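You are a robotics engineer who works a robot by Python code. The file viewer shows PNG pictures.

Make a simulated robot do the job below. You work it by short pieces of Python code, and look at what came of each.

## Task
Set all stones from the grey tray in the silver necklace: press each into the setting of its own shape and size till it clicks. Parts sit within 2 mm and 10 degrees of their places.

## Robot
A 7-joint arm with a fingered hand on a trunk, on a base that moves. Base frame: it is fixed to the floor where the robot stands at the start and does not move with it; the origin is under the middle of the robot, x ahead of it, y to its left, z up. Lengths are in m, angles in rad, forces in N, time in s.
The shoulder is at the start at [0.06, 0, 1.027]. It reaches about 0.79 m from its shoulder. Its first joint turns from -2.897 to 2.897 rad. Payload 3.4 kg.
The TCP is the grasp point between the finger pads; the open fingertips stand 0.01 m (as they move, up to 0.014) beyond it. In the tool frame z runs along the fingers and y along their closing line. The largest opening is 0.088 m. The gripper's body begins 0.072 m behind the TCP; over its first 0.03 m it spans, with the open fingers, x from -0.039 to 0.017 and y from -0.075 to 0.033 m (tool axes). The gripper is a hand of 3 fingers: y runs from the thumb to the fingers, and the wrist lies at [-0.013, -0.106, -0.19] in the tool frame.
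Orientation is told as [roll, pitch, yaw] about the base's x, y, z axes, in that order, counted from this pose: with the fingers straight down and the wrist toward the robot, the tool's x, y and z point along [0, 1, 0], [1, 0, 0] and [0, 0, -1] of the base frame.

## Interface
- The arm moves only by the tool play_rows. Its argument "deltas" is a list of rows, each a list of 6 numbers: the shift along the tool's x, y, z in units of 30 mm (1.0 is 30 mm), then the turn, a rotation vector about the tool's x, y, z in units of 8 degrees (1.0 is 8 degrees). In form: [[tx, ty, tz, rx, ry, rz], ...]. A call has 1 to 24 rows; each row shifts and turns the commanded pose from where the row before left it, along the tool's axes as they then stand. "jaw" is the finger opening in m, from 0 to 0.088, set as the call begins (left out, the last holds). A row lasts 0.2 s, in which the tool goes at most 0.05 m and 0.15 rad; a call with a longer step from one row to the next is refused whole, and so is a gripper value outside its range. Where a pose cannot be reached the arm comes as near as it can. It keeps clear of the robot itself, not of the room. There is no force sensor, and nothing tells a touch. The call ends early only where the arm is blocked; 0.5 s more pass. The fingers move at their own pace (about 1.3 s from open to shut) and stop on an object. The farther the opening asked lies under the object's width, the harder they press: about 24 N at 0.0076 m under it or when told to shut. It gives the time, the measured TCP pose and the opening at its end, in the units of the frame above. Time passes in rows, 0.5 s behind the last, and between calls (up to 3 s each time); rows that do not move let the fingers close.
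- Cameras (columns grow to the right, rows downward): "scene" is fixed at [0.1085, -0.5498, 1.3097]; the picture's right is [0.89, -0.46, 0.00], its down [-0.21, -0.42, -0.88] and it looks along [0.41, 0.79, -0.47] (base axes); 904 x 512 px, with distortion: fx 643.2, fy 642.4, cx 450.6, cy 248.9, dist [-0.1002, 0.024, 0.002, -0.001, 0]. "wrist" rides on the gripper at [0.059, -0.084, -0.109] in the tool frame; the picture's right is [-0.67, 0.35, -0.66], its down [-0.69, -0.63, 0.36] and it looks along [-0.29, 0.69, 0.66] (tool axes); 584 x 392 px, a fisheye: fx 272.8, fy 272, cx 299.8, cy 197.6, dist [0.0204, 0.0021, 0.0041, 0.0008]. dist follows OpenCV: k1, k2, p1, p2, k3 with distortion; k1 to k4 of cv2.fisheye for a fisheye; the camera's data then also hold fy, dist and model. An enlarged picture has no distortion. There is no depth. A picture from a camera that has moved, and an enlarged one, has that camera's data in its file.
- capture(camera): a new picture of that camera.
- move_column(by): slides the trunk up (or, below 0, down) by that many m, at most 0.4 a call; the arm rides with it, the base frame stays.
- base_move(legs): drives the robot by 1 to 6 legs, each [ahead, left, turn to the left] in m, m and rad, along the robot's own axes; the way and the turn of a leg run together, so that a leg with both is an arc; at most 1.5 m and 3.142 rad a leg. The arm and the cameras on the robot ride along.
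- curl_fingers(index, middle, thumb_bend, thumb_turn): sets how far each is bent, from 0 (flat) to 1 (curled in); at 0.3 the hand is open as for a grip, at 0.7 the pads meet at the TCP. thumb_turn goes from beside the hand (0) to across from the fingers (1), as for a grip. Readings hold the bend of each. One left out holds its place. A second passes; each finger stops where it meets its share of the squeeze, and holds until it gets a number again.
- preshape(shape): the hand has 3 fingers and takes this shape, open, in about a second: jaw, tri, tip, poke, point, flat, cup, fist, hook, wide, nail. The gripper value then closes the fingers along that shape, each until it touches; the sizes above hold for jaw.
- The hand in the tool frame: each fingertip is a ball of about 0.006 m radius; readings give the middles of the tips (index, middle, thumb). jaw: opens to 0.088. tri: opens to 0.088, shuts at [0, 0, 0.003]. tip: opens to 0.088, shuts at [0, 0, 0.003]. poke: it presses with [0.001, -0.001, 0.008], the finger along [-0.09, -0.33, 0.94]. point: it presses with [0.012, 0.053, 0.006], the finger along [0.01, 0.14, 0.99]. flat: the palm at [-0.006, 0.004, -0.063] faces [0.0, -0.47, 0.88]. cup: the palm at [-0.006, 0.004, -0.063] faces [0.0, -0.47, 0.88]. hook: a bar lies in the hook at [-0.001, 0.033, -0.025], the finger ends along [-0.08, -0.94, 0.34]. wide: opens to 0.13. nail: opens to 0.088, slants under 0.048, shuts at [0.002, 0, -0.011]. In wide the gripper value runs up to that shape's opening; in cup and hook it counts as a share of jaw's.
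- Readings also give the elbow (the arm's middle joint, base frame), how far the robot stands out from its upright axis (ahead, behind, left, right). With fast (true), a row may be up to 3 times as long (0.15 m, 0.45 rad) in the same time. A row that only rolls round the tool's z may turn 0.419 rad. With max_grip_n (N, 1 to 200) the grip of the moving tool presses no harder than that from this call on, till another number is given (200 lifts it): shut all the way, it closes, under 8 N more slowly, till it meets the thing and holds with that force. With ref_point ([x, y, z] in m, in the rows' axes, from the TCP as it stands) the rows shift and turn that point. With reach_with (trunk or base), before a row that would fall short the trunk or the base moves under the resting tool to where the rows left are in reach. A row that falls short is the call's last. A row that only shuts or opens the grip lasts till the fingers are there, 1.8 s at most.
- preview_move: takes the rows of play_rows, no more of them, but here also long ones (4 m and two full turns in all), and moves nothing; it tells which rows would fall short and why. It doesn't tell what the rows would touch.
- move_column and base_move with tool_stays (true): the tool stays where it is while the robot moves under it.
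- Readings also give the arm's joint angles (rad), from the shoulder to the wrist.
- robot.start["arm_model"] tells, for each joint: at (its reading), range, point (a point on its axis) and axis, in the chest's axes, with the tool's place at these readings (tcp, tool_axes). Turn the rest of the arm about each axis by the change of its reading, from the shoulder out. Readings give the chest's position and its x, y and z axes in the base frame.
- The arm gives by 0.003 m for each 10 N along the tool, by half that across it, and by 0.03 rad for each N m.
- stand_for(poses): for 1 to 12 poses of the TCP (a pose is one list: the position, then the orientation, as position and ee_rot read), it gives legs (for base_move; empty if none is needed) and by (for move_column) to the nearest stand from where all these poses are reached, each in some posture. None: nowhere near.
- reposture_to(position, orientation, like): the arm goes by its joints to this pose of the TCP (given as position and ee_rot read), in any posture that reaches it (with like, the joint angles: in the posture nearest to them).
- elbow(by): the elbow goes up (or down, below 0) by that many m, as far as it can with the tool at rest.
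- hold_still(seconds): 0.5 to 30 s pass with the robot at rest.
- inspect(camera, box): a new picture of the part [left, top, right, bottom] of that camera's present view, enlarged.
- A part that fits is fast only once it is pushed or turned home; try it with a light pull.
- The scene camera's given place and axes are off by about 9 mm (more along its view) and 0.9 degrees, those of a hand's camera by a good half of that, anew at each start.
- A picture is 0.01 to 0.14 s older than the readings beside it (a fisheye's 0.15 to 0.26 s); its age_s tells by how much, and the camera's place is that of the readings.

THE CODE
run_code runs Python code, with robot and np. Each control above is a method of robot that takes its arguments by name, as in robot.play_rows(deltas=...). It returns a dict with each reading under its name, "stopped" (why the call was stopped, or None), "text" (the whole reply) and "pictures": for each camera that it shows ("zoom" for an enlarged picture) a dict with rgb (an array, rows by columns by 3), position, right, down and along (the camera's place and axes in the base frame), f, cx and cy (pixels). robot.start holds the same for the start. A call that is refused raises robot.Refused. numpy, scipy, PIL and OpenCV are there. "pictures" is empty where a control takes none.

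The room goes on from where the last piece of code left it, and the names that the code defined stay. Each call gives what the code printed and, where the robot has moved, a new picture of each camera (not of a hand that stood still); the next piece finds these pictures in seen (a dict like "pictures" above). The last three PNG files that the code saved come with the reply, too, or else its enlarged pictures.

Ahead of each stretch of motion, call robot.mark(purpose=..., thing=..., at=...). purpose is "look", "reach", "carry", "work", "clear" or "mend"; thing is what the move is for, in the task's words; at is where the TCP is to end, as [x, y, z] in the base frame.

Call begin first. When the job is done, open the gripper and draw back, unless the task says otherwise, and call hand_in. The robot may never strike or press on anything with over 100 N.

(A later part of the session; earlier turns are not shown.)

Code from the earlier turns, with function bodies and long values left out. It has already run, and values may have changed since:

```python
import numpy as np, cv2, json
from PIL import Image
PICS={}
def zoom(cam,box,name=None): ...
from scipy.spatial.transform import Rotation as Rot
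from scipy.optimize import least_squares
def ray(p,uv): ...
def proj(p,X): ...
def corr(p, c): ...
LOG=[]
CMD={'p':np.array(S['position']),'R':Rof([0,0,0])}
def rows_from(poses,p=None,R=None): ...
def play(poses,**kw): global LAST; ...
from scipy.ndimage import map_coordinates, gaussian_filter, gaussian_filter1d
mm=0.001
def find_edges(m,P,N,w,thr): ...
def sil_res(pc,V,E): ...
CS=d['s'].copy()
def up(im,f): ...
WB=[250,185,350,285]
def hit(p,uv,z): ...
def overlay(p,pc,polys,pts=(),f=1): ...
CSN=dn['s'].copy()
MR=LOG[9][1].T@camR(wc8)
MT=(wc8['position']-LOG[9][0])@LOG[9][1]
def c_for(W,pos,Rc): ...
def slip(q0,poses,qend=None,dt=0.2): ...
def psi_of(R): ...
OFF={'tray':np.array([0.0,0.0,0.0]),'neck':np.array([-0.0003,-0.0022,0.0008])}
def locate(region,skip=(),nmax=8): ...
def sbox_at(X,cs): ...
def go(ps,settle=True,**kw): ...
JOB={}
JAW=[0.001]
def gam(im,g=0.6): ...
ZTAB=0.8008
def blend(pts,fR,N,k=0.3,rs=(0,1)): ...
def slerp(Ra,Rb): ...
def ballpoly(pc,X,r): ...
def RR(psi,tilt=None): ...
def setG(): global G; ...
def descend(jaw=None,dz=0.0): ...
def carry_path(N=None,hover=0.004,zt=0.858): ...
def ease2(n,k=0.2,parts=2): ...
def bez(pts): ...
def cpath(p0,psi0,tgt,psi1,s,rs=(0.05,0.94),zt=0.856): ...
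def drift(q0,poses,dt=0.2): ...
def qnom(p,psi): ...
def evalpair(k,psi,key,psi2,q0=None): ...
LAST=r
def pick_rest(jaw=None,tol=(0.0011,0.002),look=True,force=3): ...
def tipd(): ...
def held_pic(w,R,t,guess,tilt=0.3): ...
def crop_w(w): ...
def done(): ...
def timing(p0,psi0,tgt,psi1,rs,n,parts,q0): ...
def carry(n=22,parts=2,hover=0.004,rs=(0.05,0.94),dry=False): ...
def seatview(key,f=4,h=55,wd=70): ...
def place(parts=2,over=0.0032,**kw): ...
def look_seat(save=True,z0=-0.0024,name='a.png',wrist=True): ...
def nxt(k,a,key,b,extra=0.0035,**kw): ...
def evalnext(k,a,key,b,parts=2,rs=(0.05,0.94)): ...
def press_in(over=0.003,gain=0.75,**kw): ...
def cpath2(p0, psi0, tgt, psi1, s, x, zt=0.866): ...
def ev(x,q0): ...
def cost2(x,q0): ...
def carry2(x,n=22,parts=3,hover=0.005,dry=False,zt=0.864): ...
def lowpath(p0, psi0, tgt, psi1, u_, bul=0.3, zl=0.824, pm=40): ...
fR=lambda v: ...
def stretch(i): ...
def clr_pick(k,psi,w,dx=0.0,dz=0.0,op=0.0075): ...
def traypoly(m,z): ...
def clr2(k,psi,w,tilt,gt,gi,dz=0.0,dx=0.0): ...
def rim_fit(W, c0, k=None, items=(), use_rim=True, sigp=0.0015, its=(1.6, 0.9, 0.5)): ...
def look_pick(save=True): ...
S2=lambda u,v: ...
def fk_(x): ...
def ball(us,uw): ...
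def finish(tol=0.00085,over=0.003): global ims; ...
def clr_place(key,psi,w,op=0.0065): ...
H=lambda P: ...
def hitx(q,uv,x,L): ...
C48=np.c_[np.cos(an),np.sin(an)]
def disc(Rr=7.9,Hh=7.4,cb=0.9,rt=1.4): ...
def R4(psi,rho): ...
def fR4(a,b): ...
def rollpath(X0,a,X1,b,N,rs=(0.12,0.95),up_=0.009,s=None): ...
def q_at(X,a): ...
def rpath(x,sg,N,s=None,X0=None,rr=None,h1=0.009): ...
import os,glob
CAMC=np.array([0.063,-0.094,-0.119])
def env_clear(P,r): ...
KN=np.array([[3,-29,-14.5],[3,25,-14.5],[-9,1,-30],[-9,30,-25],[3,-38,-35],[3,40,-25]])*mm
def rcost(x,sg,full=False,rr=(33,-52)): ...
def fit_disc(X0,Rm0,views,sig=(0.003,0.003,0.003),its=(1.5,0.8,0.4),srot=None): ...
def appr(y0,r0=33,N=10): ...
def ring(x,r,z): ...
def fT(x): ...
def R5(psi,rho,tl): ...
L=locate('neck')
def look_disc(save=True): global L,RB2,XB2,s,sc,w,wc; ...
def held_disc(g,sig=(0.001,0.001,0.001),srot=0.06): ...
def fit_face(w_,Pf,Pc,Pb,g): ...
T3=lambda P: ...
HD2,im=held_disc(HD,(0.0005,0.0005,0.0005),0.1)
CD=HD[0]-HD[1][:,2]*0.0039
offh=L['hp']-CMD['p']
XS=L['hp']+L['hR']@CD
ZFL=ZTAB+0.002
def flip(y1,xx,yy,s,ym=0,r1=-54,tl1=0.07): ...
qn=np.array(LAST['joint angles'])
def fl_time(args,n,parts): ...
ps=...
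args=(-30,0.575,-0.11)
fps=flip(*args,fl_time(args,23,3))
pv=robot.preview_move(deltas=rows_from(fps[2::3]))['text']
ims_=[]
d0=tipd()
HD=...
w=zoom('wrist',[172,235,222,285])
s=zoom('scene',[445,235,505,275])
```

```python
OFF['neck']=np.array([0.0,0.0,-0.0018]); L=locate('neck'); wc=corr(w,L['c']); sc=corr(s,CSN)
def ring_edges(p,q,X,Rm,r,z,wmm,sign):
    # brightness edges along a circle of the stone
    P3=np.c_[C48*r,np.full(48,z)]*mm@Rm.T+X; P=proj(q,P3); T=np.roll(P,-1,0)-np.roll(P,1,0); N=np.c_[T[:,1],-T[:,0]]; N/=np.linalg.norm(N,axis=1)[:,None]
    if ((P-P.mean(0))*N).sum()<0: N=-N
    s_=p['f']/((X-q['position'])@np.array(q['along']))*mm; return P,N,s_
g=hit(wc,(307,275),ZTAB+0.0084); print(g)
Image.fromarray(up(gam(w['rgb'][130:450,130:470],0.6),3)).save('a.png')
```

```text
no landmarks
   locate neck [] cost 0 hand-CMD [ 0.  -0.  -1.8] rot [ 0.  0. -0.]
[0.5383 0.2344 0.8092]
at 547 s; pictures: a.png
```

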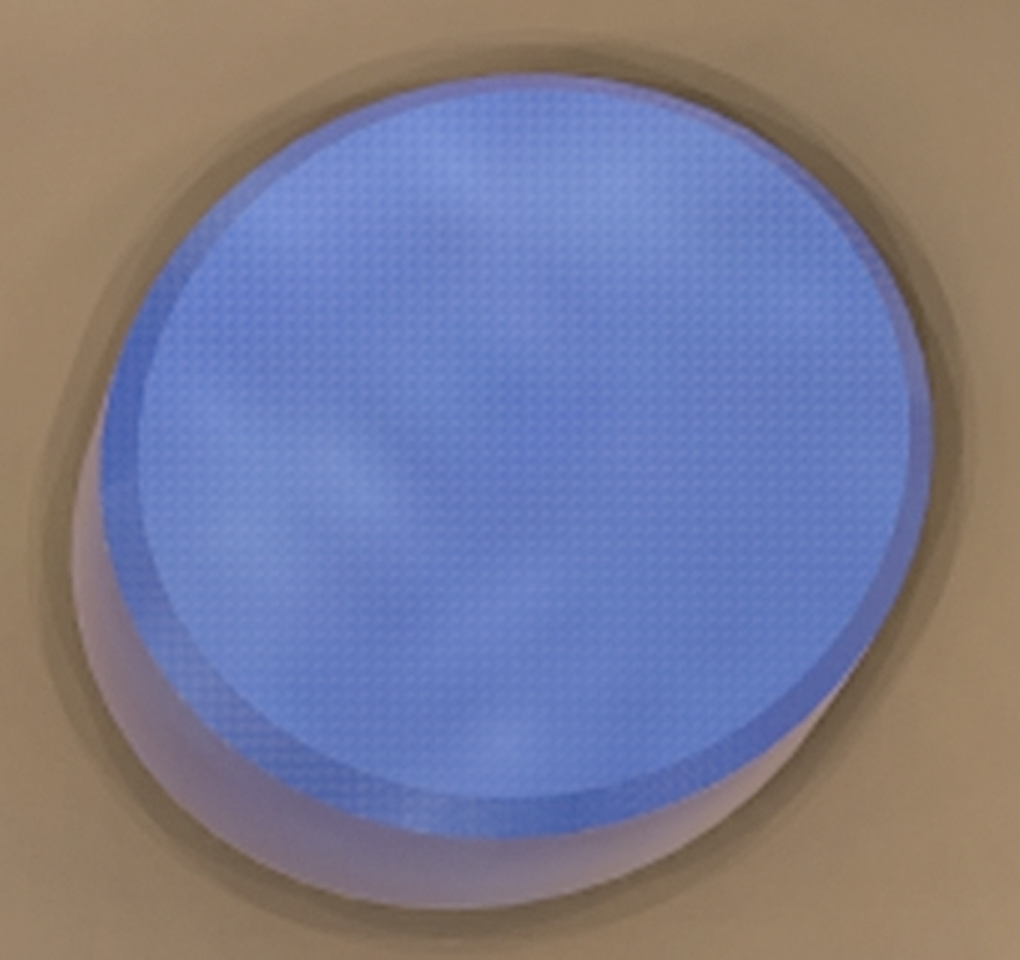

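```python
T4=lambda P:(np.array(P)+0.5)/3-0.5+[130,130]
Pf=T4([(137,460),(160,350),(230,235),(340,140),(450,97),(540,88),(680,115),(800,190),(880,300),(910,430),(890,560),(820,670),(700,755),(520,797),(380,778),(250,700),(165,585)])
Pc=T4([(100,470),(125,335),(530,74),(700,100),(830,190),(912,320),(932,450),(905,590),(830,705),(690,800),(520,840),(350,810),(200,715),(120,590)])
Pb=T4([(72,560),(100,700),(190,815),(320,890),(450,910),(600,880),(730,808)])
def fU(x):
    rf,cv,hs=x[5:8]; body=np.vstack([ring(x,7.93,-cv),ring(x,7.93,-hs),ring(x,7.63,-hs-0.8),ring(x,6.75,-hs-1.4)])
    return np.r_[sil_res(wc,ring(x,rf,0),Pf),sil_res(wc,ring(x,7.93,-cv),Pc),sil_res(wc,body,Pb),(hs-6.05)/0.15,(cv-0.6)/0.1]
o=least_squares(fU,np.r_[g,0,0,7.4,0.6,6.05],x_scale=[.001]*3+[.05]*2+[1]*3); xU=o.x
RBK=Rot.from_rotvec([xU[3],xU[4],0]).as_matrix(); nT=RBK[:,2]; print(xU.round(4),o.cost,'normal',nT.round(3),'tilt',np.degrees(np.arccos(nT[2])).round(1),'az',np.degrees(np.arctan2(nT[1],nT[0])).round(0),(xU[2]-ZTAB)*1000)
print(LAST['joint angles'],np.degrees(psi_of(CMD['R'])),CMD['p'])
```

```text
[ 0.5377  0.2345  0.8106  0.0552 -0.1128  7.3141  0.6245  5.9131] 15.115232970801275 normal [-0.113 -0.055  0.992] tilt 7.2 az -154.0 9.826203347272244
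[0.639, 0.11, 0.887, 2.157, -1.098, 0.452, 1.913] -38.43935751011109 [0.5387 0.1813 0.8219]
at 547 s; pictures: none, as the robot has not moved
```

```python
import json
print(list(PICS.keys())[:40])
fl=sorted(glob.glob('pics/*_zoom.png'),key=lambda f:int(os.path.basename(f).split('_')[0])); print(json.load(open(fl[40].replace('.png','.json'))).keys())
sel=[]
for f in fl:
    j=json.load(open(f.replace('.png','.json')))
    if abs(j['position'][1]+0.55)<0.02 and j['f']>9000: sel.append((f,round(j['f'])))
print(sel)
for i,(p,R,r) in enumerate(LOG):
    ft=np.array(r['fingertips'])
    if ft[0,2]>0 and i>8: print(i,round(r['time_s'],1),'rho',round(np.degrees(np.arcsin(R[2,0]))),'z',r['position'][2],round(p[2],4),'gap',r['finger_gap'],'balls',((np.array(r['position'])+ft@R.T)[[0,2],2]-ZTAB).round(4),(ft[[0,2]]*1000).round(1).tolist())
```

```text
['s_neck0', 's_tray0', 'w_tray0', 'w_neck0', 's_hand0', 's_t1', 's_t2', 's_t3', 'w_f0', 'w_th0', 's_hand1', 'w_hand1', 's_hand2', 'w_hand2', 's_hand3', 'w_hand3', 's_hand4', 'w_hand4', 's_hand5', 'w_hand5', 's_hand6', 'w_hand6', 's_hand7', 'w_hand7', 's_hand8', 'w_hand8', 's_hand9', 'w_hand9', 's_hand10', 'w_hand10', 's_hand11', 'w_hand11', 's_hand12', 'w_hand12', 's_neckA', 's_hand13', 'w_hand13', 's_drop', 'w_drop', 's_neckB']
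dict_keys(['position', 'right', 'down', 'along', 'f', 'cx', 'cy', 'age_s'])
[('pics/680_zoom.png', 9395), ('pics/681_zoom.png', 9395), ('pics/686_zoom.png', 9395), ('pics/690_zoom.png', 9395), ('pics/694_zoom.png', 9395)]
51 117.6 rho 42 z 0.8275 0.8249 gap 0.0194 balls [0.0246 0.024 ] [[-0.2, 15.3, 2.6], [-0.9, -16.8, 2.8]]
52 119.3 rho 42 z 0.8129 0.8092 gap 0.0194 balls [0.01   0.0094] [[-0.2, 15.3, 2.6], [-0.9, -16.8, 2.8]]
53 120.6 rho 42 z 0.8106 0.8076 gap 0.0194 balls [0.0077 0.0071] [[-0.2, 15.3, 2.6], [-0.9, -16.8, 2.8]]
54 121.9 rho 42 z 0.8106 0.8076 gap 0.0078 balls [0.0076 0.0084] [[1.0, 11.2, 3.9], [0.5, -9.6, 2.4]]
55 128.7 rho -43 z 0.8141 0.8123 gap 0.0068 balls [0.0098 0.0105] [[1.0, 11.2, 3.9], [0.5, -10.1, 3.4]]
56 131.7 rho -43 z 0.8139 0.8123 gap 0.0221 balls [0.0091 0.011 ] [[1.2, 18.7, 4.3], [-0.1, -19.9, 2.9]]
57 133.8 rho -50 z 0.8138 0.8102 gap 0.0221 balls [0.0093 0.0112] [[1.2, 18.7, 4.3], [-0.1, -19.9, 2.9]]
58 135.1 rho -50 z 0.8082 0.8077 gap 0.0221 balls [0.0037 0.0056] [[1.2, 18.7, 4.3], [-0.1, -19.9, 2.9]]
59 136.6 rho -50 z 0.8084 0.8077 gap 0.0042 balls [0.0043 0.0061] [[1.1, 9.4, 3.8], [-0.2, -11.0, 2.6]]
60 141.7 rho 54 z 0.8146 0.8119 gap 0.0072 balls [0.0125 0.0128] [[1.1, 9.4, 3.8], [1.2, -11.2, 3.3]]
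61 143.7 rho 54 z 0.8114 0.8071 gap 0.0063 balls [0.0093 0.0088] [[1.1, 9.4, 3.8], [-0.3, -10.3, 2.6]]
62 145.1 rho 54 z 0.8114 0.8071 gap 0.0181 balls [0.0085 0.0085] [[0.2, 15.6, 3.9], [0.2, -17.2, 3.9]]
63 147.7 rho 0 z 0.836 0.8328 gap 0.0181 balls [0.0318 0.0308] [[0.2, 15.6, 3.9], [0.2, -17.2, 3.9]]
at 547 s; pictures: none, as the robot has not moved
```

```python
print({k:PICS[k]['rgb'].shape for k in ('s_hand3','s_hand4','s_hand5','s_hand6','s_hand7')})
A_=[np.array(Image.open('pics/%d_zoom.png'%n).convert('RGB')) for n in (680,694)]
Image.fromarray(gam(np.vstack(A_),0.6)).save('a.png')
cs=[]
for k in ('s_hand3','s_hand4','s_hand5','s_hand6'):
    q=corr(PICS[k],CS); u,v=proj(q,np.array([0.564,-0.024,0.81]))[0].astype(int); cs.append(up(gam(PICS[k]['rgb'][max(v-110,0):max(v-110,0)+170,u-120:u+120],0.7),3))
Image.fromarray(np.vstack([np.hstack(cs[:2]),np.hstack(cs[2:])])).save('b.png')
```

```text
{'s_hand3': (513, 904, 3), 's_hand4': (513, 904, 3), 's_hand5': (513, 904, 3), 's_hand6': (513, 904, 3), 's_hand7': (513, 904, 3)}
at 547 s; pictures: a.png, b.png
```

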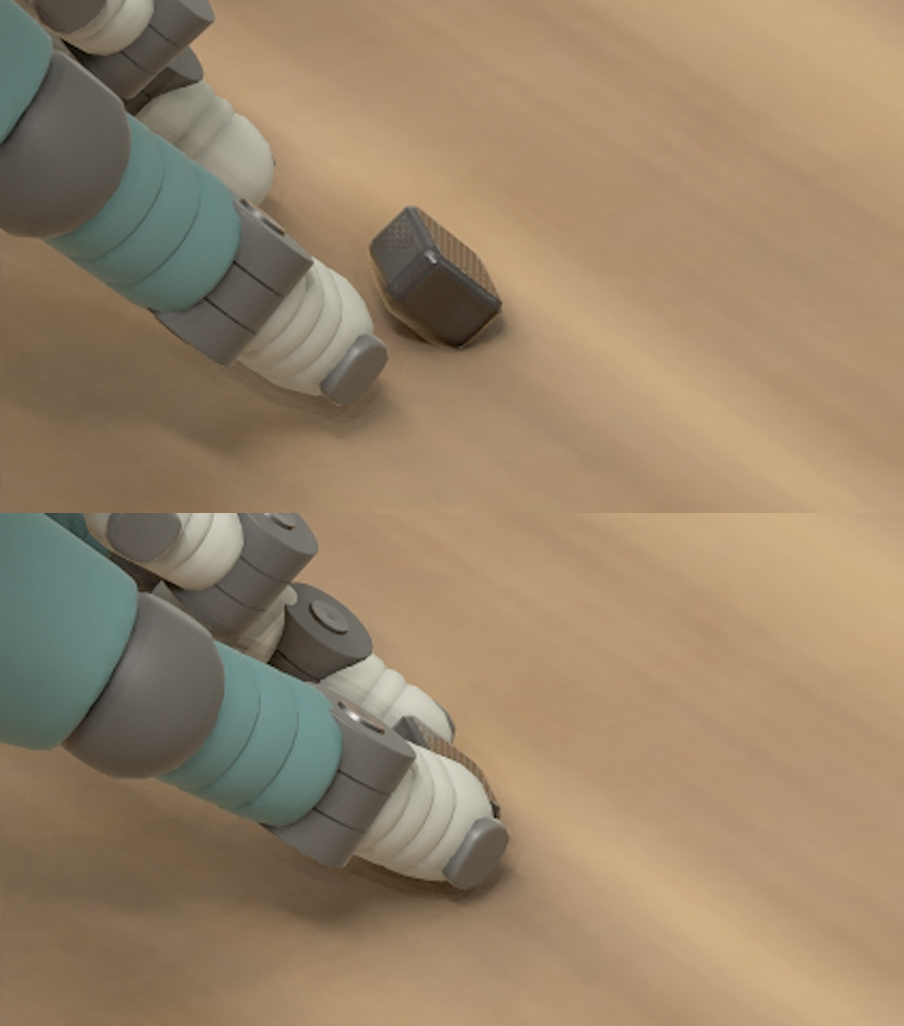

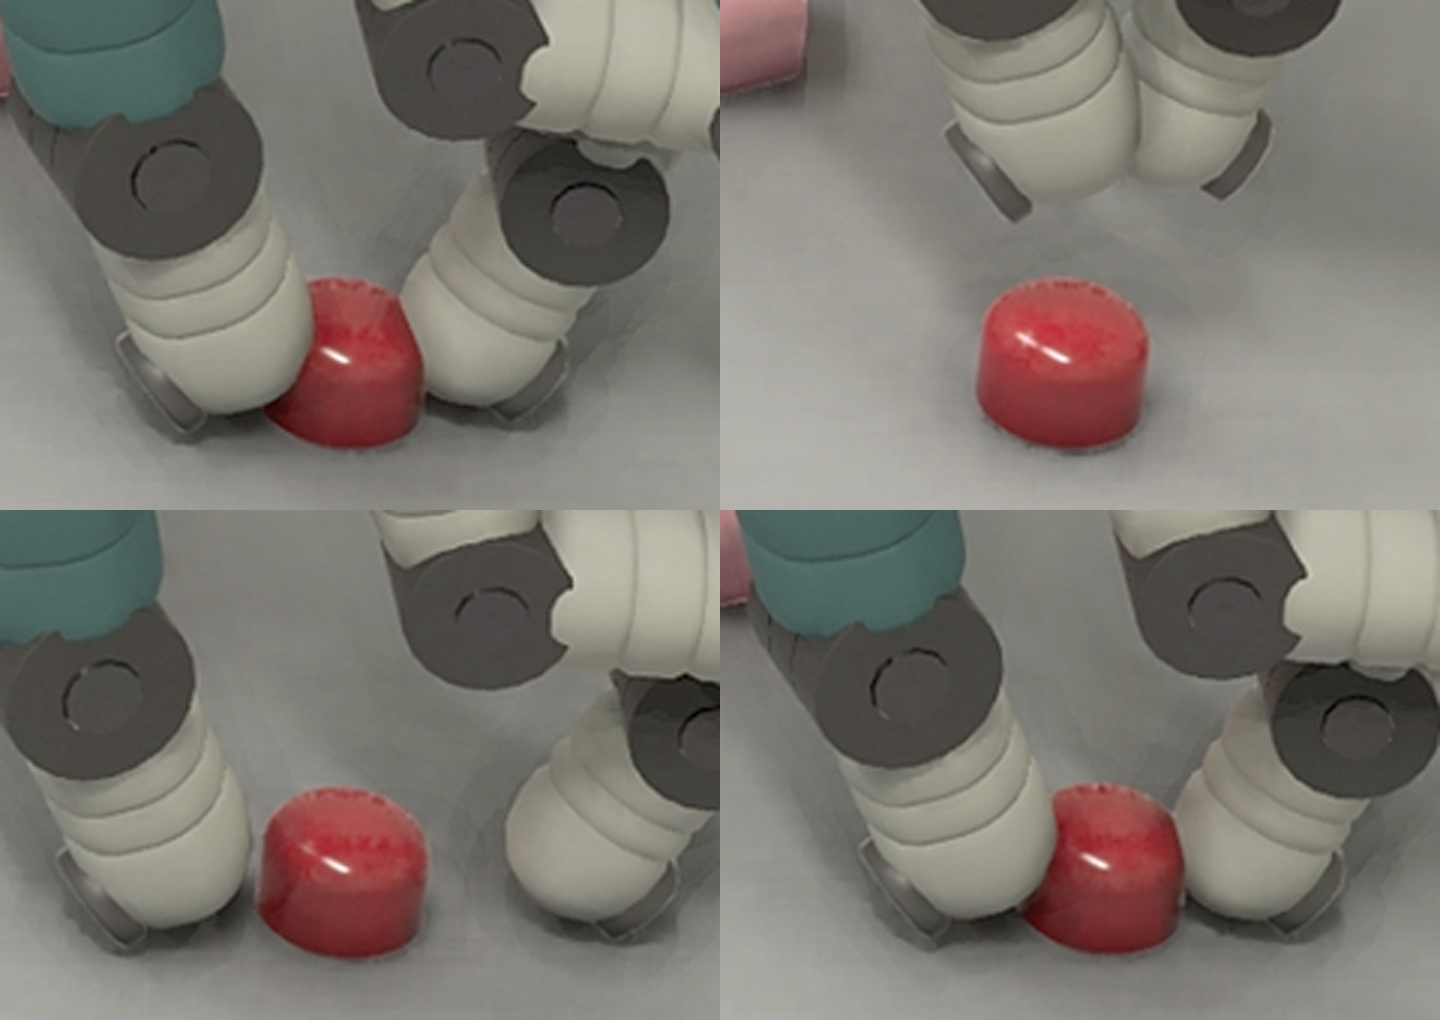

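```python
wg=JOB['pics'][0][0]; qg=corr(wg,c_for(wg,MT.copy(),MR))
Lm=gaussian_filter(wg['rgb'].astype(float).mean(2)-0.8*np.maximum(wg['rgb'][...,2].astype(float)-wg['rgb'][...,0],0),0.7)
def circ(c,r,a0,a1):
    c=np.array(c,float)
    for wd in (8,4,2.5):
        a=np.radians(np.linspace(a0,a1,30)); N=np.c_[np.cos(a),np.sin(a)]; E,ok=find_edges(Lm,c+r*N,N,wd,3); E=E[ok]
        o=least_squares(lambda x:np.linalg.norm(E-x[:2],axis=1)-x[2],np.r_[c,r],loss='soft_l1',f_scale=0.5); c,r=o.x[:2],o.x[2]
    return c,r,E
ci,ri,Ei=circ((347,207),56,50,195); ct,rt_,Et=circ((275,388),73,205,345)
for nm,c,r,rad in (('index',ci,ri,5.73),('thumb',ct,rt_,6.14)):
    o_,d=ray(qg,c); print(nm,c.round(1),round(r,1),'by size',((o_+d*rad*mm*qg['f']/r)*1000).round(1),'at z',[(hit(qg,c,z*mm)*1000).round(1) for z in (-11,-11.6,-12.4)])
Image.fromarray(up(gam(overlay(wg,qg,[],[Ei,Et])[120:470,150:450],0.7),3)).save('a.png')
print([np.array(LOG[i][2]['fingertips'])[[0,2]].round(4).tolist() for i in range(len(LOG)-16,len(LOG)) if 0.008<LOG[i][2]['finger_gap']<0.013])
```

```text
index [339.1 208.2] 49.5 by size [-5.1 26.6  7. ] at z [array([  4.8,   9.5, -11. ]), array([  5.1,   8.9, -11.6]), array([  5.6,   8.1, -12.4])]
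thumb [276.1 386.2] 71.9 by size [  6.1 -15.7 -16.8] at z [array([  2.8, -11.4, -11. ]), array([  3.2, -11.9, -11.6]), array([  3.6, -12.5, -12.4])]
[[[0.0016, 0.0098, -0.0099], [0.0017, -0.0135, -0.0122]], [[0.0019, 0.0103, -0.0108], [0.0011, -0.0146, -0.0117]]]
at 547 s; pictures: a.png
```

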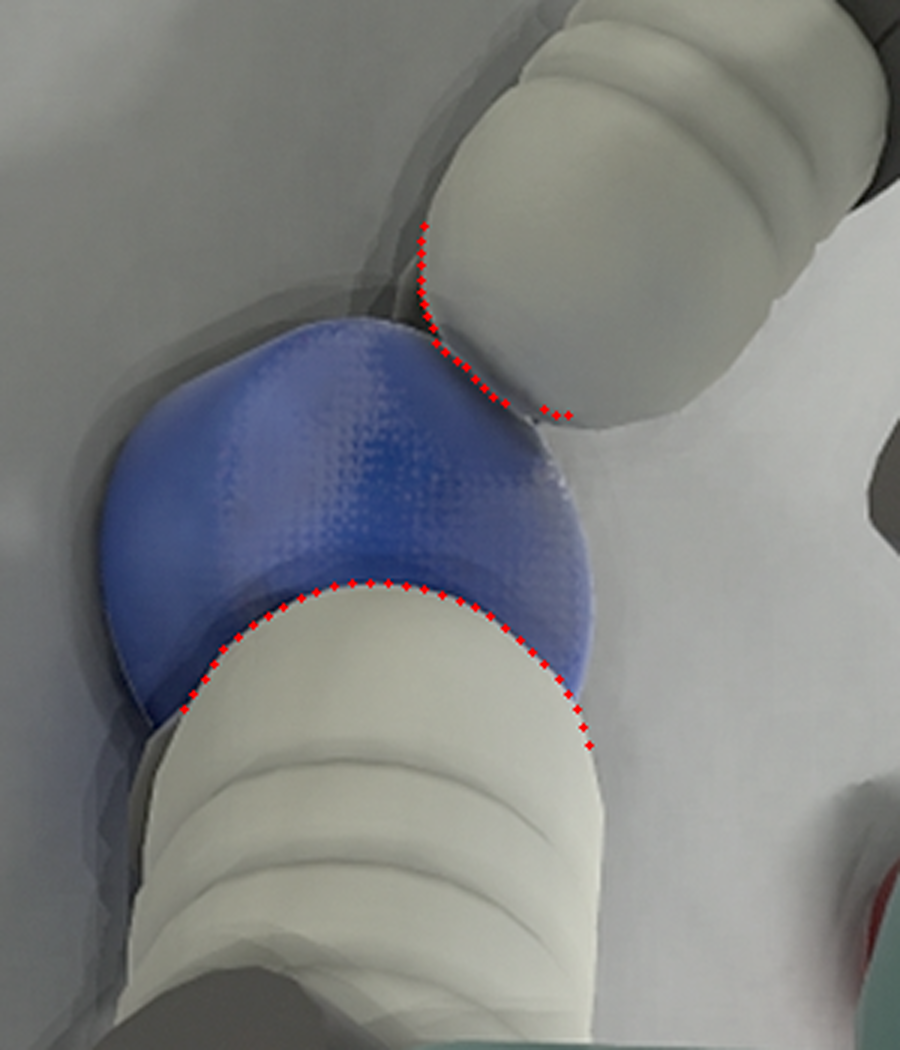

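```python
print((hit(qg,(350.3,203),-0.0113)*1000).round(1))
XBK=hit(wc,proj(wc,xU[:3])[0],ZTAB+0.0085); print(XBK)
XH=np.array([2.75,-0.6,-7.9])*mm      # where the middle of the back should be in the hand before closing
RP=RBK@R5(-42,27,-0.03); offh=np.array([-0.0006,0.0004,-0.0014]); qn=np.array(LAST['joint angles'])
tg=XBK-RP[:,2]*0.009+[0,0,0.003]; X0=CMD['p']+offh+CMD['R']@XH
aps=blend([X0,X0*0.4+tg*0.6+[0,-0.004,0.008],tg-RP[:,2]*0.012,tg],slerp(CMD['R'],RP),9,rs=(0,0.92)); aps=[(q-Q@XH-offh,Q) for q,Q in aps]
qs=slip(qn,[(CMD['p'],CMD['R'])]+aps)[1]; cl=[round(env_clear(p+KN@R.T,0.007).min()*1000) for p,R in aps]; print(cl,qs[-1].round(2),np.abs(np.diff(qs,axis=0)).max())
pv=robot.preview_move(deltas=rows_from(aps))['text']; print(pv[:40]); assert pv.startswith('every row') and min(cl)>8
robot.mark(purpose='mend',thing='fallen blue stone',at=(XBK-RP@XH-offh).tolist())
go(aps,jaw=0.021); JAW[0]=0.021; OFF['neck']=offh.copy()
DV=np.vstack([np.c_[C48*r,np.full(48,-z)] for r,z in [(7.35,0),(7.93,0.62),(7.93,6.0),(7.63,6.85),(6.75,7.45),(0.1,8.35)]])*mm
def look_disc(its=(1.5,0.8,0.4),sig=(0.001,0.001,0.0003)):
    global L,s,w,sc,wc,XB2,RB2
    L=locate('neck'); s=zoom('scene',sbox_at(XBK,CSN)); w=zoom('wrist',WB); sc,wc=corr(s,CSN),corr(w,L['c'])
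    XB2,RB2,c_,ED,V=fit_disc(XBK,RBK,[(w,wc)],sig,its=its,srot=0.06)
    err=XB2-(L['hp']+L['hR']@XH)
    print('   stone-map',((XB2-XBK)*1000).round(2),'normal',RB2[:,2].round(3),round(c_,1),[len(e[0]) for e in ED],'to go',(err*1000).round(2),'tool',(err@L['hR']*1000).round(2))
    u,v=proj(sc,XBK)[0].astype(int); a=up(overlay(s,sc,[V[:48]],[])[v-85:v+86,u-130:u+130],3)
    Image.fromarray(gam(np.hstack([a,up(overlay(w,wc,[V[:48]],[ED[0][0]])[200:456,110:380],2)[np.r_[0,0:512]]]),0.7)).save('a.png'); return err
err=look_disc(its=(2.5,1.5,0.8,0.4),sig=(0.002,0.002,0.0003))
```

```text
[  4.1  10.7 -11.3]
[0.5382 0.2344 0.8093]
[28, 28, 28, 28, 27, 25, 22, 18, 17] [ 0.5   0.13  0.89  2.29 -1.74  0.49  2.82] 0.1728274155086167
every row is in reach
fingertips at the 
t 549.4 gap 0.0215 q [0.482, 0.14, 0.871, 2.278, -1.751, 0.492, 2.822]    meas-cmd mm [ 0.7  0.8 -0.4] rot [ 0.0022 -0.0012 -0.0016]
   locate neck [('orangeR', 31), ('redR', 34)] cost 1 hand-CMD [-1.   0.4 -2.3] rot [-1.  1. -1.]
   stone-map [-0.94  1.71 -0.06] normal [-0.084 -0.065  0.994] 1.1 [36] to go [ 3.22  5.01 -9.63] tool [-0.41 -1.77 11.17]
at 549 s; pictures: scene, wrist, a.png
```

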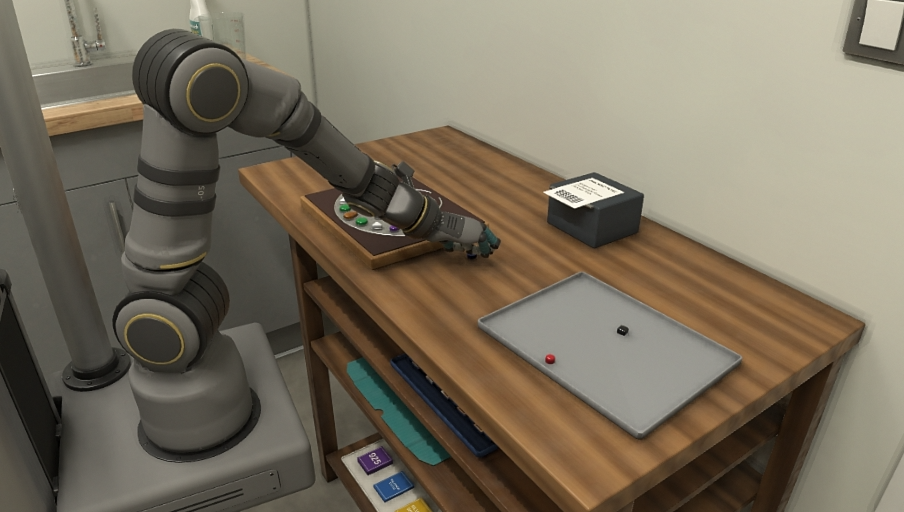

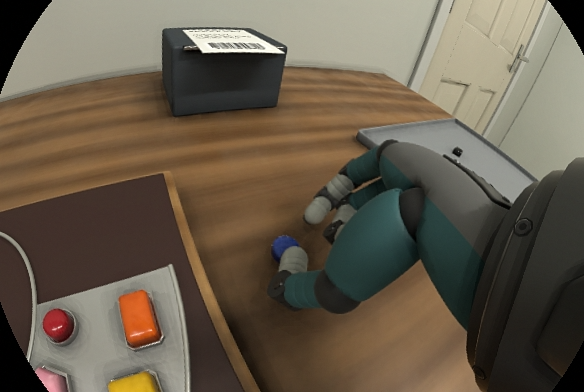

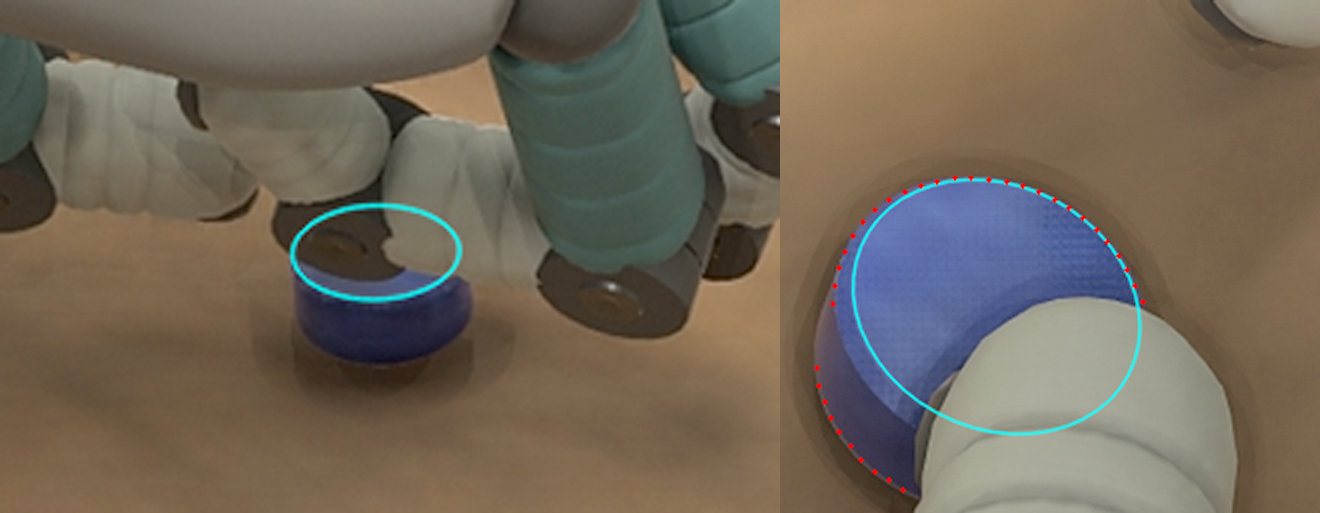

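```python
X3,R3_,c_,ED,V=fit_disc(XB2,RB2,[(w,wc),(s,sc)],(0.002,0.002,0.002),its=(0.6,0.4),srot=0.05); print('two views',((X3-XB2)*1000).round(2),R3_[:,2].round(3),c_,[len(e[0]) for e in ED])
XBK,RBK=XB2.copy(),RB2.copy(); p0=CMD['p'].copy(); R=CMD['R']; OFF['neck']=L['hp']-p0
assert np.linalg.norm(X3-XB2)<0.0012
ps=[(p0+err*[0.55,0.55,0.35],R),(p0+err*[0.92,0.92,0.75],R),(p0+err,R)]
go(ps); err=look_disc()
```

```text
two views [ 0.34  0.02 -0.08] [-0.049 -0.047  0.998] 4.558287499808949 [36, 35]
t 550.9 gap 0.0215 q [0.459, 0.201, 0.867, 2.265, -1.806, 0.541, 2.864]    meas-cmd mm [ 1.7 -1.1 -0.6] rot [ 0.0022 -0.0012 -0.0016]
   locate neck [('orangeR', 31), ('redR', 34)] cost 1 hand-CMD [-1.2  0.  -2.1] rot [-1.  0. -2.]
   stone-map [ 0.01  0.05 -0.04] normal [-0.086 -0.064  0.994] 1.1 [36] to go [ 0.22  0.42 -0.26] tool [ 0.24 -0.14  0.46]
at 551 s; pictures: scene, wrist, a.png
```

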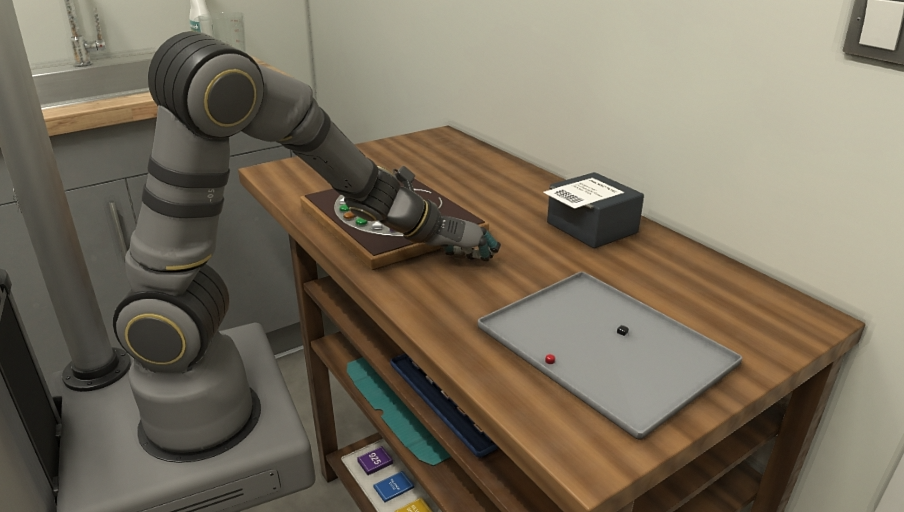

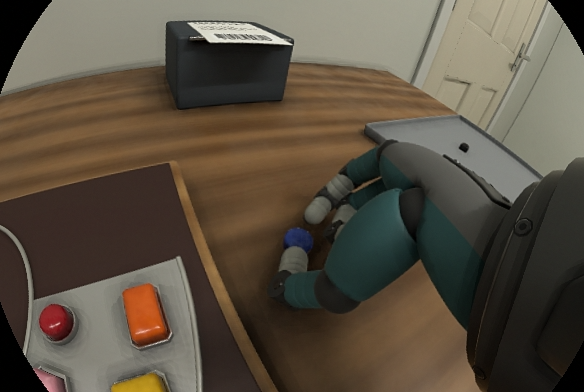

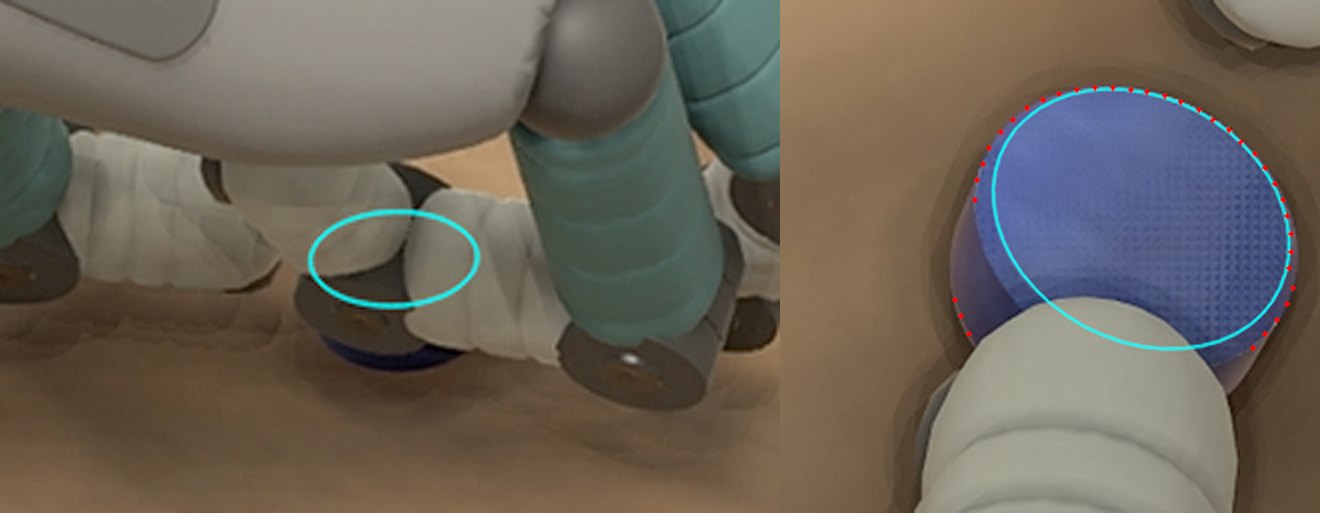

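```python
g0=((XB2-L['hp'])@L['hR'],L['hR'].T@RB2); print('before',(g0[0]*1000).round(2),g0[1][:,2].round(3))
play([(CMD['p'],CMD['R'])],jaw=0.0,max_grip_n=3); JAW[0]=0
BL=np.array([3.6,-0.6,-11.5])*mm
def held_disc(g,sig=(0.001,0.0007,0.001),srot=0.15):
    global w
    w=zoom('wrist',WB); q=corr(w,c_for(w,MT.copy(),MR)); X,Rm,c_,ED,V=fit_disc(g[0],g[1],[(w,q)],sig,srot=srot)
    print('   held',(X*1000).round(2),'normal',Rm[:,2].round(3),'angle',np.degrees(np.arctan2(Rm[0,2],-Rm[2,2])).round(1),round(c_,1),len(ED[0][0]),'pads over back',round((BL-X)@Rm[:,2]*1000,2),'u',round((X-BL)@np.cross(Rm[:,2],[0,1,0])*1000,2),'tips',tipd())
    return (X,Rm),overlay(w,q,[V[:48]],[ED[0][0]])
HD,im=held_disc(g0); L=locate('neck'); Image.fromarray(np.hstack([up(gam(a_[170:430,130:400],0.6),3) for a_ in (im,w['rgb'])])).save('a.png')
```

```text
before [ 2.99 -0.74 -7.44] [ 0.463  0.053 -0.885]
t 552.3 gap 0.0092 q [0.461, 0.199, 0.867, 2.265, -1.805, 0.539, 2.862]    meas-cmd mm [ 1.5 -1.3 -0.2] rot [ 0.0022 -0.0012 -0.0016]
   held [ 3.99 -0.9  -6.5 ] normal [ 0.495  0.071 -0.866] angle 29.7 2.1 34 pads over back 4.16 u 2.81 tips 24.8
   locate neck [('orangeR', 31), ('redR', 34)] cost 1 hand-CMD [-1.3 -0.1 -1.8] rot [-1.  0. -2.]
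at 552 s; pictures: scene, wrist, a.png
```

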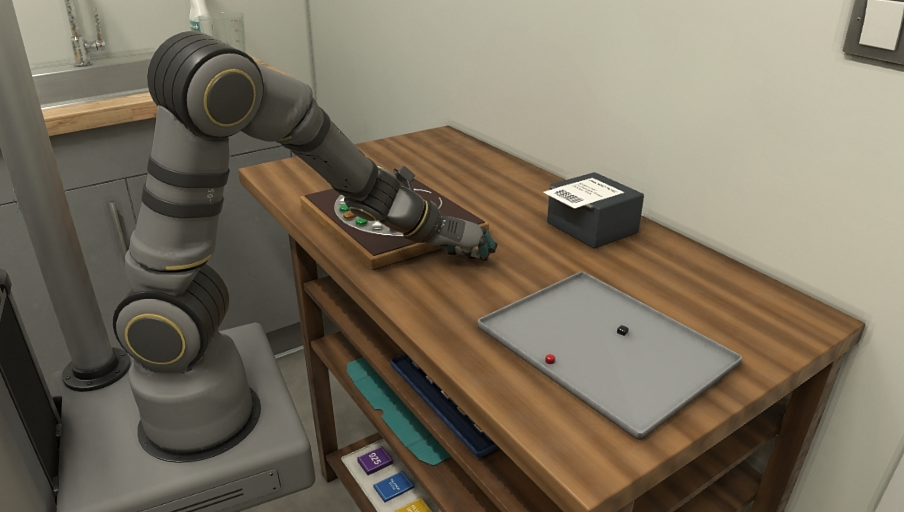

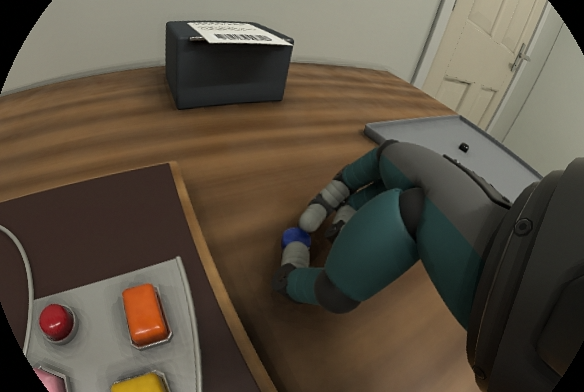

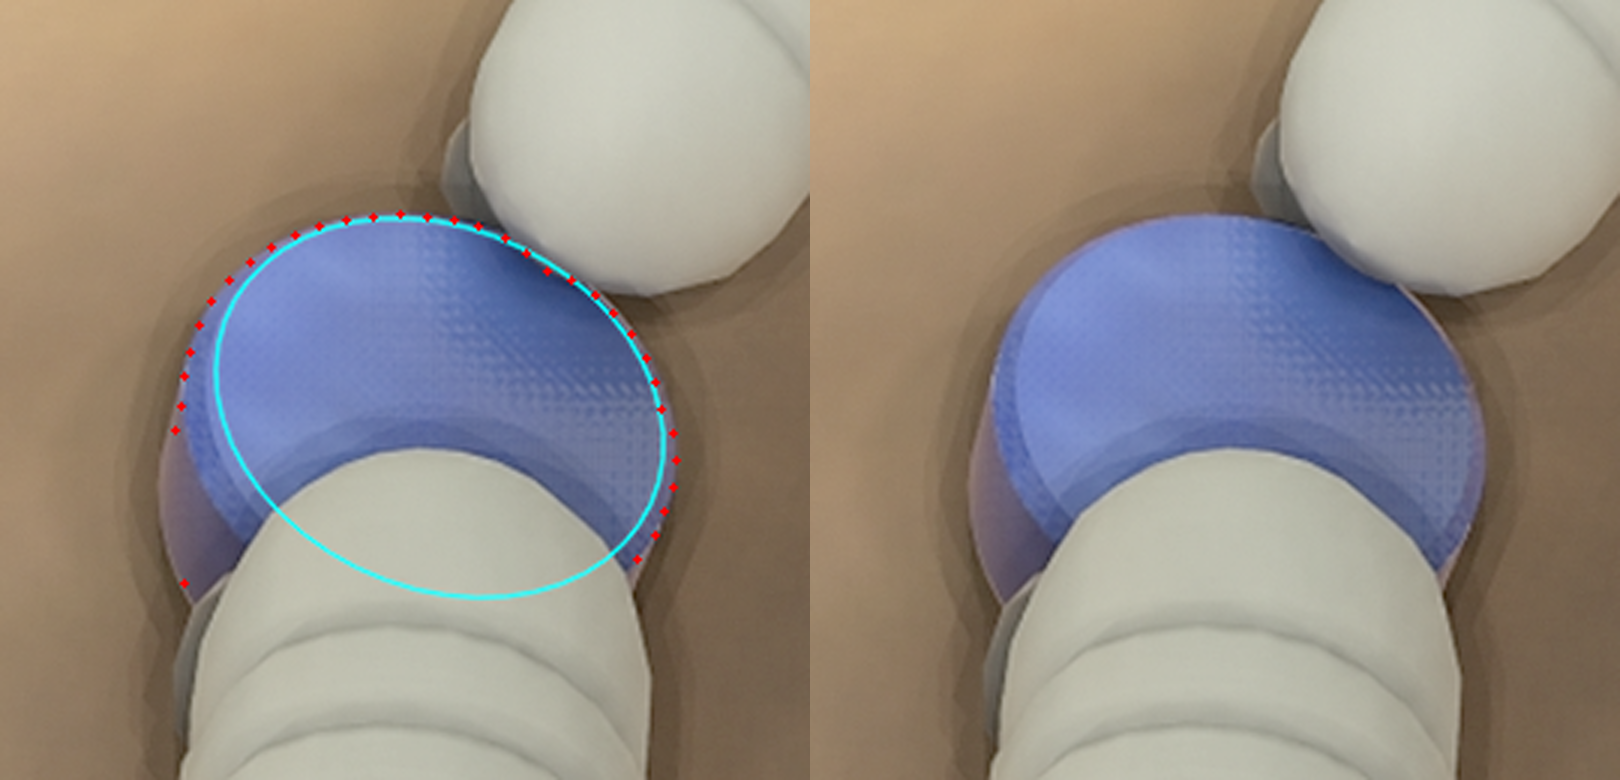

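```python
def nail(B,sg,gam_,hw=3.3,front=4.9,t0=4.9,t1=6.9):
    g_=np.radians(gam_); d=np.array([0,sg*np.cos(g_),np.sin(g_)]); m=np.array([0,-sg*np.sin(g_),np.cos(g_)]); ex=np.array([1.,0,0])
    O=[(-hw,front-6.7),(-hw,front-1.2),(-hw+1.2,front),(hw-1.2,front),(hw,front-1.2),(hw,front-6.7),(hw-1.2,front-7.7),(-hw+1.2,front-7.7)]
    return [np.array([np.array(B)+ex*a+d*b+m*t for a,b in O])*mm for t in (t0,t1)]
q=corr(w,c_for(w,MT.copy(),MR)); Bt,Bi=np.array([3.2,-11.9,-11.6]),np.array([4.1,10.7,-11.3])
NT,NI=nail(Bt,1,11),nail(Bi,-1,17)
def draw_big(polys,cols,box=(130,400,170,430),k=4):
    import cv2
    im=np.ascontiguousarray(up(gam(w['rgb'][box[2]:box[3],box[0]:box[1]],0.55),k))
    for P,c in zip(polys,cols): cv2.polylines(im,[np.int32(((proj(q,P)-[box[0],box[2]])+0.5)*k-0.5)],True,c,1,cv2.LINE_AA)
    return im
V=DV@HD[1].T+HD[0]
Image.fromarray(draw_big(NT+NI+[ballpoly(q,Bt*mm,0.00614),ballpoly(q,Bi*mm,0.00573),V[:48],V[48:96],V[96:144]],[(255,255,0),(255,0,0)]*2+[(0,255,0)]*2+[(0,255,255)]*3)).save('a.png')
for N_ in (NT,NI): print((((N_[0][[2,3]])-HD[0])@HD[1]*1000).round(2))
```

```text
[[-6.52  3.29 -2.5 ]
 [-4.08  6.01 -0.42]]
[[ 5.32 -6.69 -1.54]
 [ 7.76 -3.97  0.54]]
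at 552 s; pictures: a.png
```

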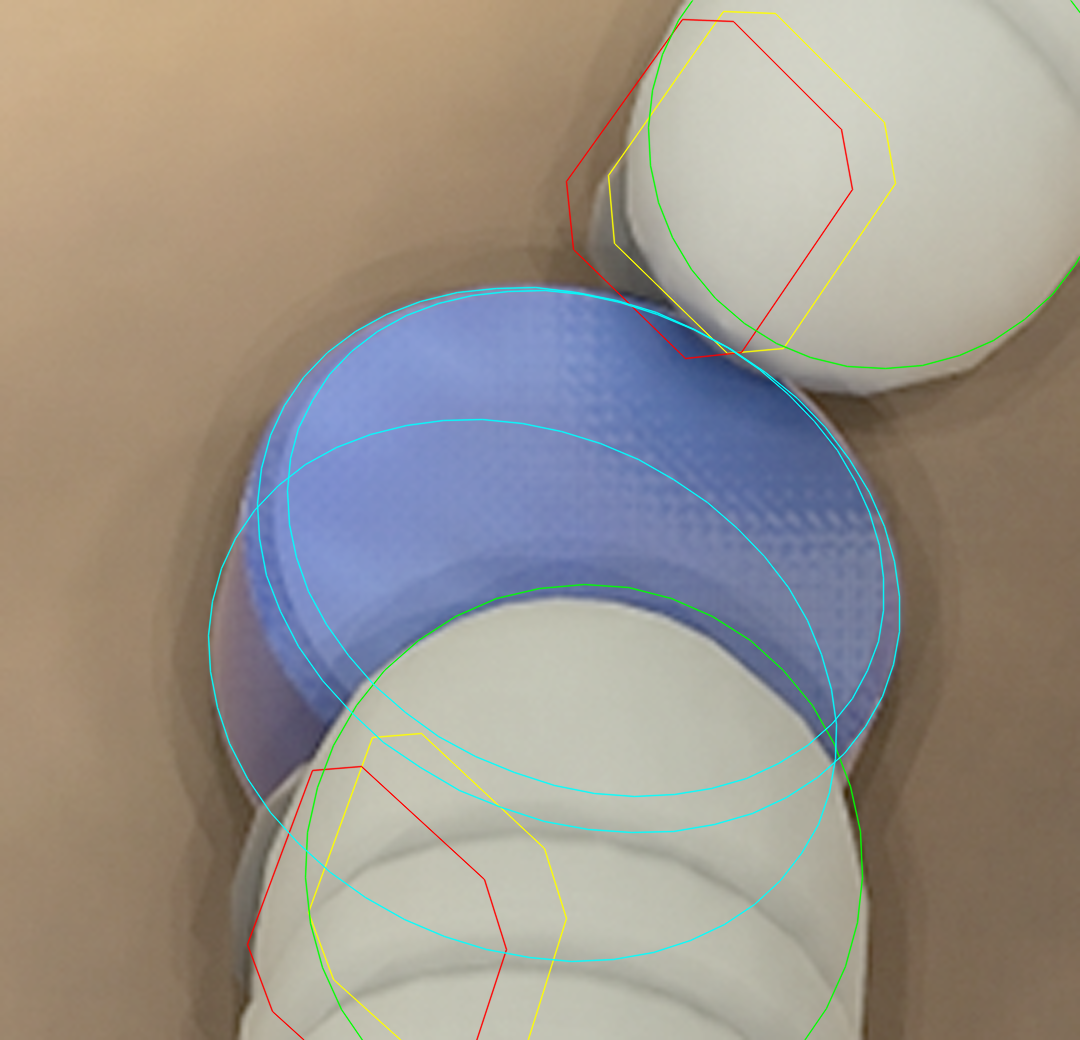

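```python
T5=lambda P:(np.array(P)-[810,0]+0.5)/3-0.5+[130,170]
def fit_face(w_,Pf,Pc,Pb,g):
    q=corr(w_,c_for(w_,MT.copy(),MR))
    def rg(x,r,z): return np.c_[C48*r,np.full(48,z)]*mm@(Rot.from_rotvec(x[3:6]).as_matrix()@g[1]).T+x[:3]
    def f(x):
        body=DV@(Rot.from_rotvec(x[3:6]).as_matrix()@g[1]).T+x[:3]
        return np.r_[sil_res(q,rg(x,7.35,0),Pf),sil_res(q,rg(x,7.93,-0.62),Pc),sil_res(q,body,Pb),(x[1]-g[0][1])/0.0005,x[3:6]/2]
    o=least_squares(f,np.r_[g[0],0,0,0],x_scale=[.001]*3+[.05]*3); X,Rm=o.x[:3],Rot.from_rotvec(o.x[3:6]).as_matrix()@g[1]
    print('   face fit',(X*1000).round(2),'normal',Rm[:,2].round(3),'angle',np.degrees(np.arctan2(Rm[0,2],-Rm[2,2])).round(1),round(o.cost,1)); return X,Rm
HD=fit_face(w,T5([(1015,380),(1030,310),(1080,252),(1150,222),(1220,217),(1440,345),(1465,400),(1472,460),(1455,510),(1425,545),(1075,505),(1035,450)]),T5([(993,400),(1003,320),(1050,256),(1015,490),(1052,548),(1440,570),(1470,520),(1487,450),(1473,385)]),T5([(970,490),(980,560),(1003,602),(982,420)]),HD)
CD=HD[0]-HD[1][:,2]*0.0038; offh=L['hp']-CMD['p']; XS=L['hp']+L['hR']@CD; qn=np.array(LAST['joint angles']); RS=CMD['R'].copy()
y0_=np.degrees(psi_of(RS)); r0_=np.degrees(np.arcsin(RS[2,0])); dR0=Rot.from_matrix(RS@R5(y0_,r0_,0).T).as_rotvec(); print(y0_,r0_,dR0)
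def flip(y1,xx,yy,s,ym=0,r1=-54,tl1=0.08):
    X1=np.array([xx,yy,ZFL+0.0079+0.005]); zt=0.832
    P=bez([XS,XS+[0,0,0.012],np.r_[XS[:2]*0.85+X1[:2]*0.15,zt-0.006],np.r_[XS[:2]*0.55+X1[:2]*0.45,zt+0.008],np.r_[XS[:2]*0.15+X1[:2]*0.85,zt-0.004],X1+[0,0,0.008],X1])(s); out=[]
    for p,t in zip(P,s):
        u=np.clip((t-0.015)/0.965,0,1); ps_=np.radians(y0_+(y1-y0_)*u); R=R5(np.degrees(ps_),r0_+(r1-r0_)*u,0)
        R=Rot.from_rotvec(np.array([-np.sin(ps_),np.cos(ps_),0])*tl1*u+dR0*(1-u)).as_matrix()@R; out.append((p-R@CD-offh*(1-t)-np.array([0.0005,0.0005,-0.002])*t,R))
    return out
for args in [(-35,0.575,-0.11),(-45,0.575,-0.11),(-25,0.575,-0.11),(-45,0.59,-0.11),(-45,0.56,-0.09)]:
    ps=flip(*args,fl_time(args,23,3)); S,_,qs=drift(qn,[(CMD['p'],CMD['R'])]+ps); sa=S[:,2]; p,R=ps[-1]
    print(args,'down',(sa-np.minimum.accumulate(sa)).max().round(3),'range',S.min(0).round(3),S.max(0).round(3),'dq',np.abs(np.diff(qs,axis=0)).max().round(2),qs[-1].round(1),'cam',round(min(env_clear(p+R@CAMC,0.02).min() for p,R in ps)*1000),'kn',round(min(env_clear(p+KN@R.T,0.007).min() for p,R in ps)*1000),'stone',round(min(env_clear(p+R@CD,0.009).min() for p,R in ps[14:])*1000),'normal',(R@HD[1][:,2]).round(2))
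```

```text
face fit [ 4.48 -1.56 -7.07] normal [ 0.524  0.013 -0.851] angle 31.6 25.4
-40.370310318026945 33.63739627689588 [-0.0465 -0.0547 -0.0478]
(-35, 0.575, -0.11) down 0.004 range [-0.007  0.    -0.005] [0.011 0.043 0.001] dq 0.06 [ 0.5  0.8  0.5  1.4 -1.5  1.3  0.8] cam 23 kn 8 stone 8 normal [0.59 0.81 0.08]
(-45, 0.575, -0.11) down 0.001 range [-0.005  0.    -0.009] [0.017 0.054 0.   ] dq 0.06 [ 0.4  0.9  0.5  1.1 -1.4  1.5  0.7] cam 23 kn 8 stone 8 normal [0.72 0.69 0.08]
(-25, 0.575, -0.11) down 0.007 range [-0.008  0.    -0.001] [0.005 0.035 0.006] dq 0.06 [ 0.5  0.7  0.5  1.5 -1.6  1.2  0.8] cam 23 kn 8 stone 8 normal [0.44 0.9  0.08]
(-45, 0.59, -0.11) down 0.001 range [-0.005  0.    -0.012] [0.02  0.058 0.   ] dq 0.06 [ 0.4  1.   0.5  1.  -1.4  1.5  0.7] cam 23 kn 8 stone 8 normal [0.72 0.69 0.08]
(-45, 0.56, -0.09) down 0.002 range [-0.005  0.    -0.007] [0.014 0.05  0.   ] dq 0.06 [ 0.4  0.8  0.5  1.3 -1.4  1.5  0.8] cam 23 kn 8 stone 8 normal [0.72 0.69 0.08]
at 552 s; pictures: none, as the robot has not moved
```

```python
args=(-35,0.575,-0.11); fps=flip(*args,fl_time(args,23,3),r1=-55)
pv=robot.preview_move(deltas=rows_from(fps[2::3]))['text']; print(pv[:22]); assert pv.startswith('every row')
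robot.mark(purpose='mend',thing='fallen blue stone',at=fps[-1][0].tolist()); ims_=[]; d0=tipd()
for i in range(3):
    r=play(fps[i*23:(i+1)*23]+([fps[-1]] if i==2 else []))
    if r['stopped'] or r['finger_gap']<0.005: print('lost',tipd()); break
    HD,im=held_disc(HD,(0.001,0.0007,0.001),0.1); ims_.append(np.vstack([im[170:430,130:400],w['rgb'][170:430,130:400]]))
if ims_: Image.fromarray(up(gam(np.hstack(ims_),0.6),2)).save('a.png')
s=zoom('scene',sbox_at(CMD['p'],CS)); Image.fromarray(gam(s['rgb'],0.8)).save('b.png')
```

```text
every row is in reach

t 557.2 gap 0.0001 q [0.597, 0.173, 0.853, 2.089, -1.124, 0.583, 1.892]    meas-cmd mm [ 1.1 -0.5 -2.5] rot [ 0.0028 -0.0005 -0.0028]
lost 9.6
at 557 s; pictures: scene, wrist, b.png
```

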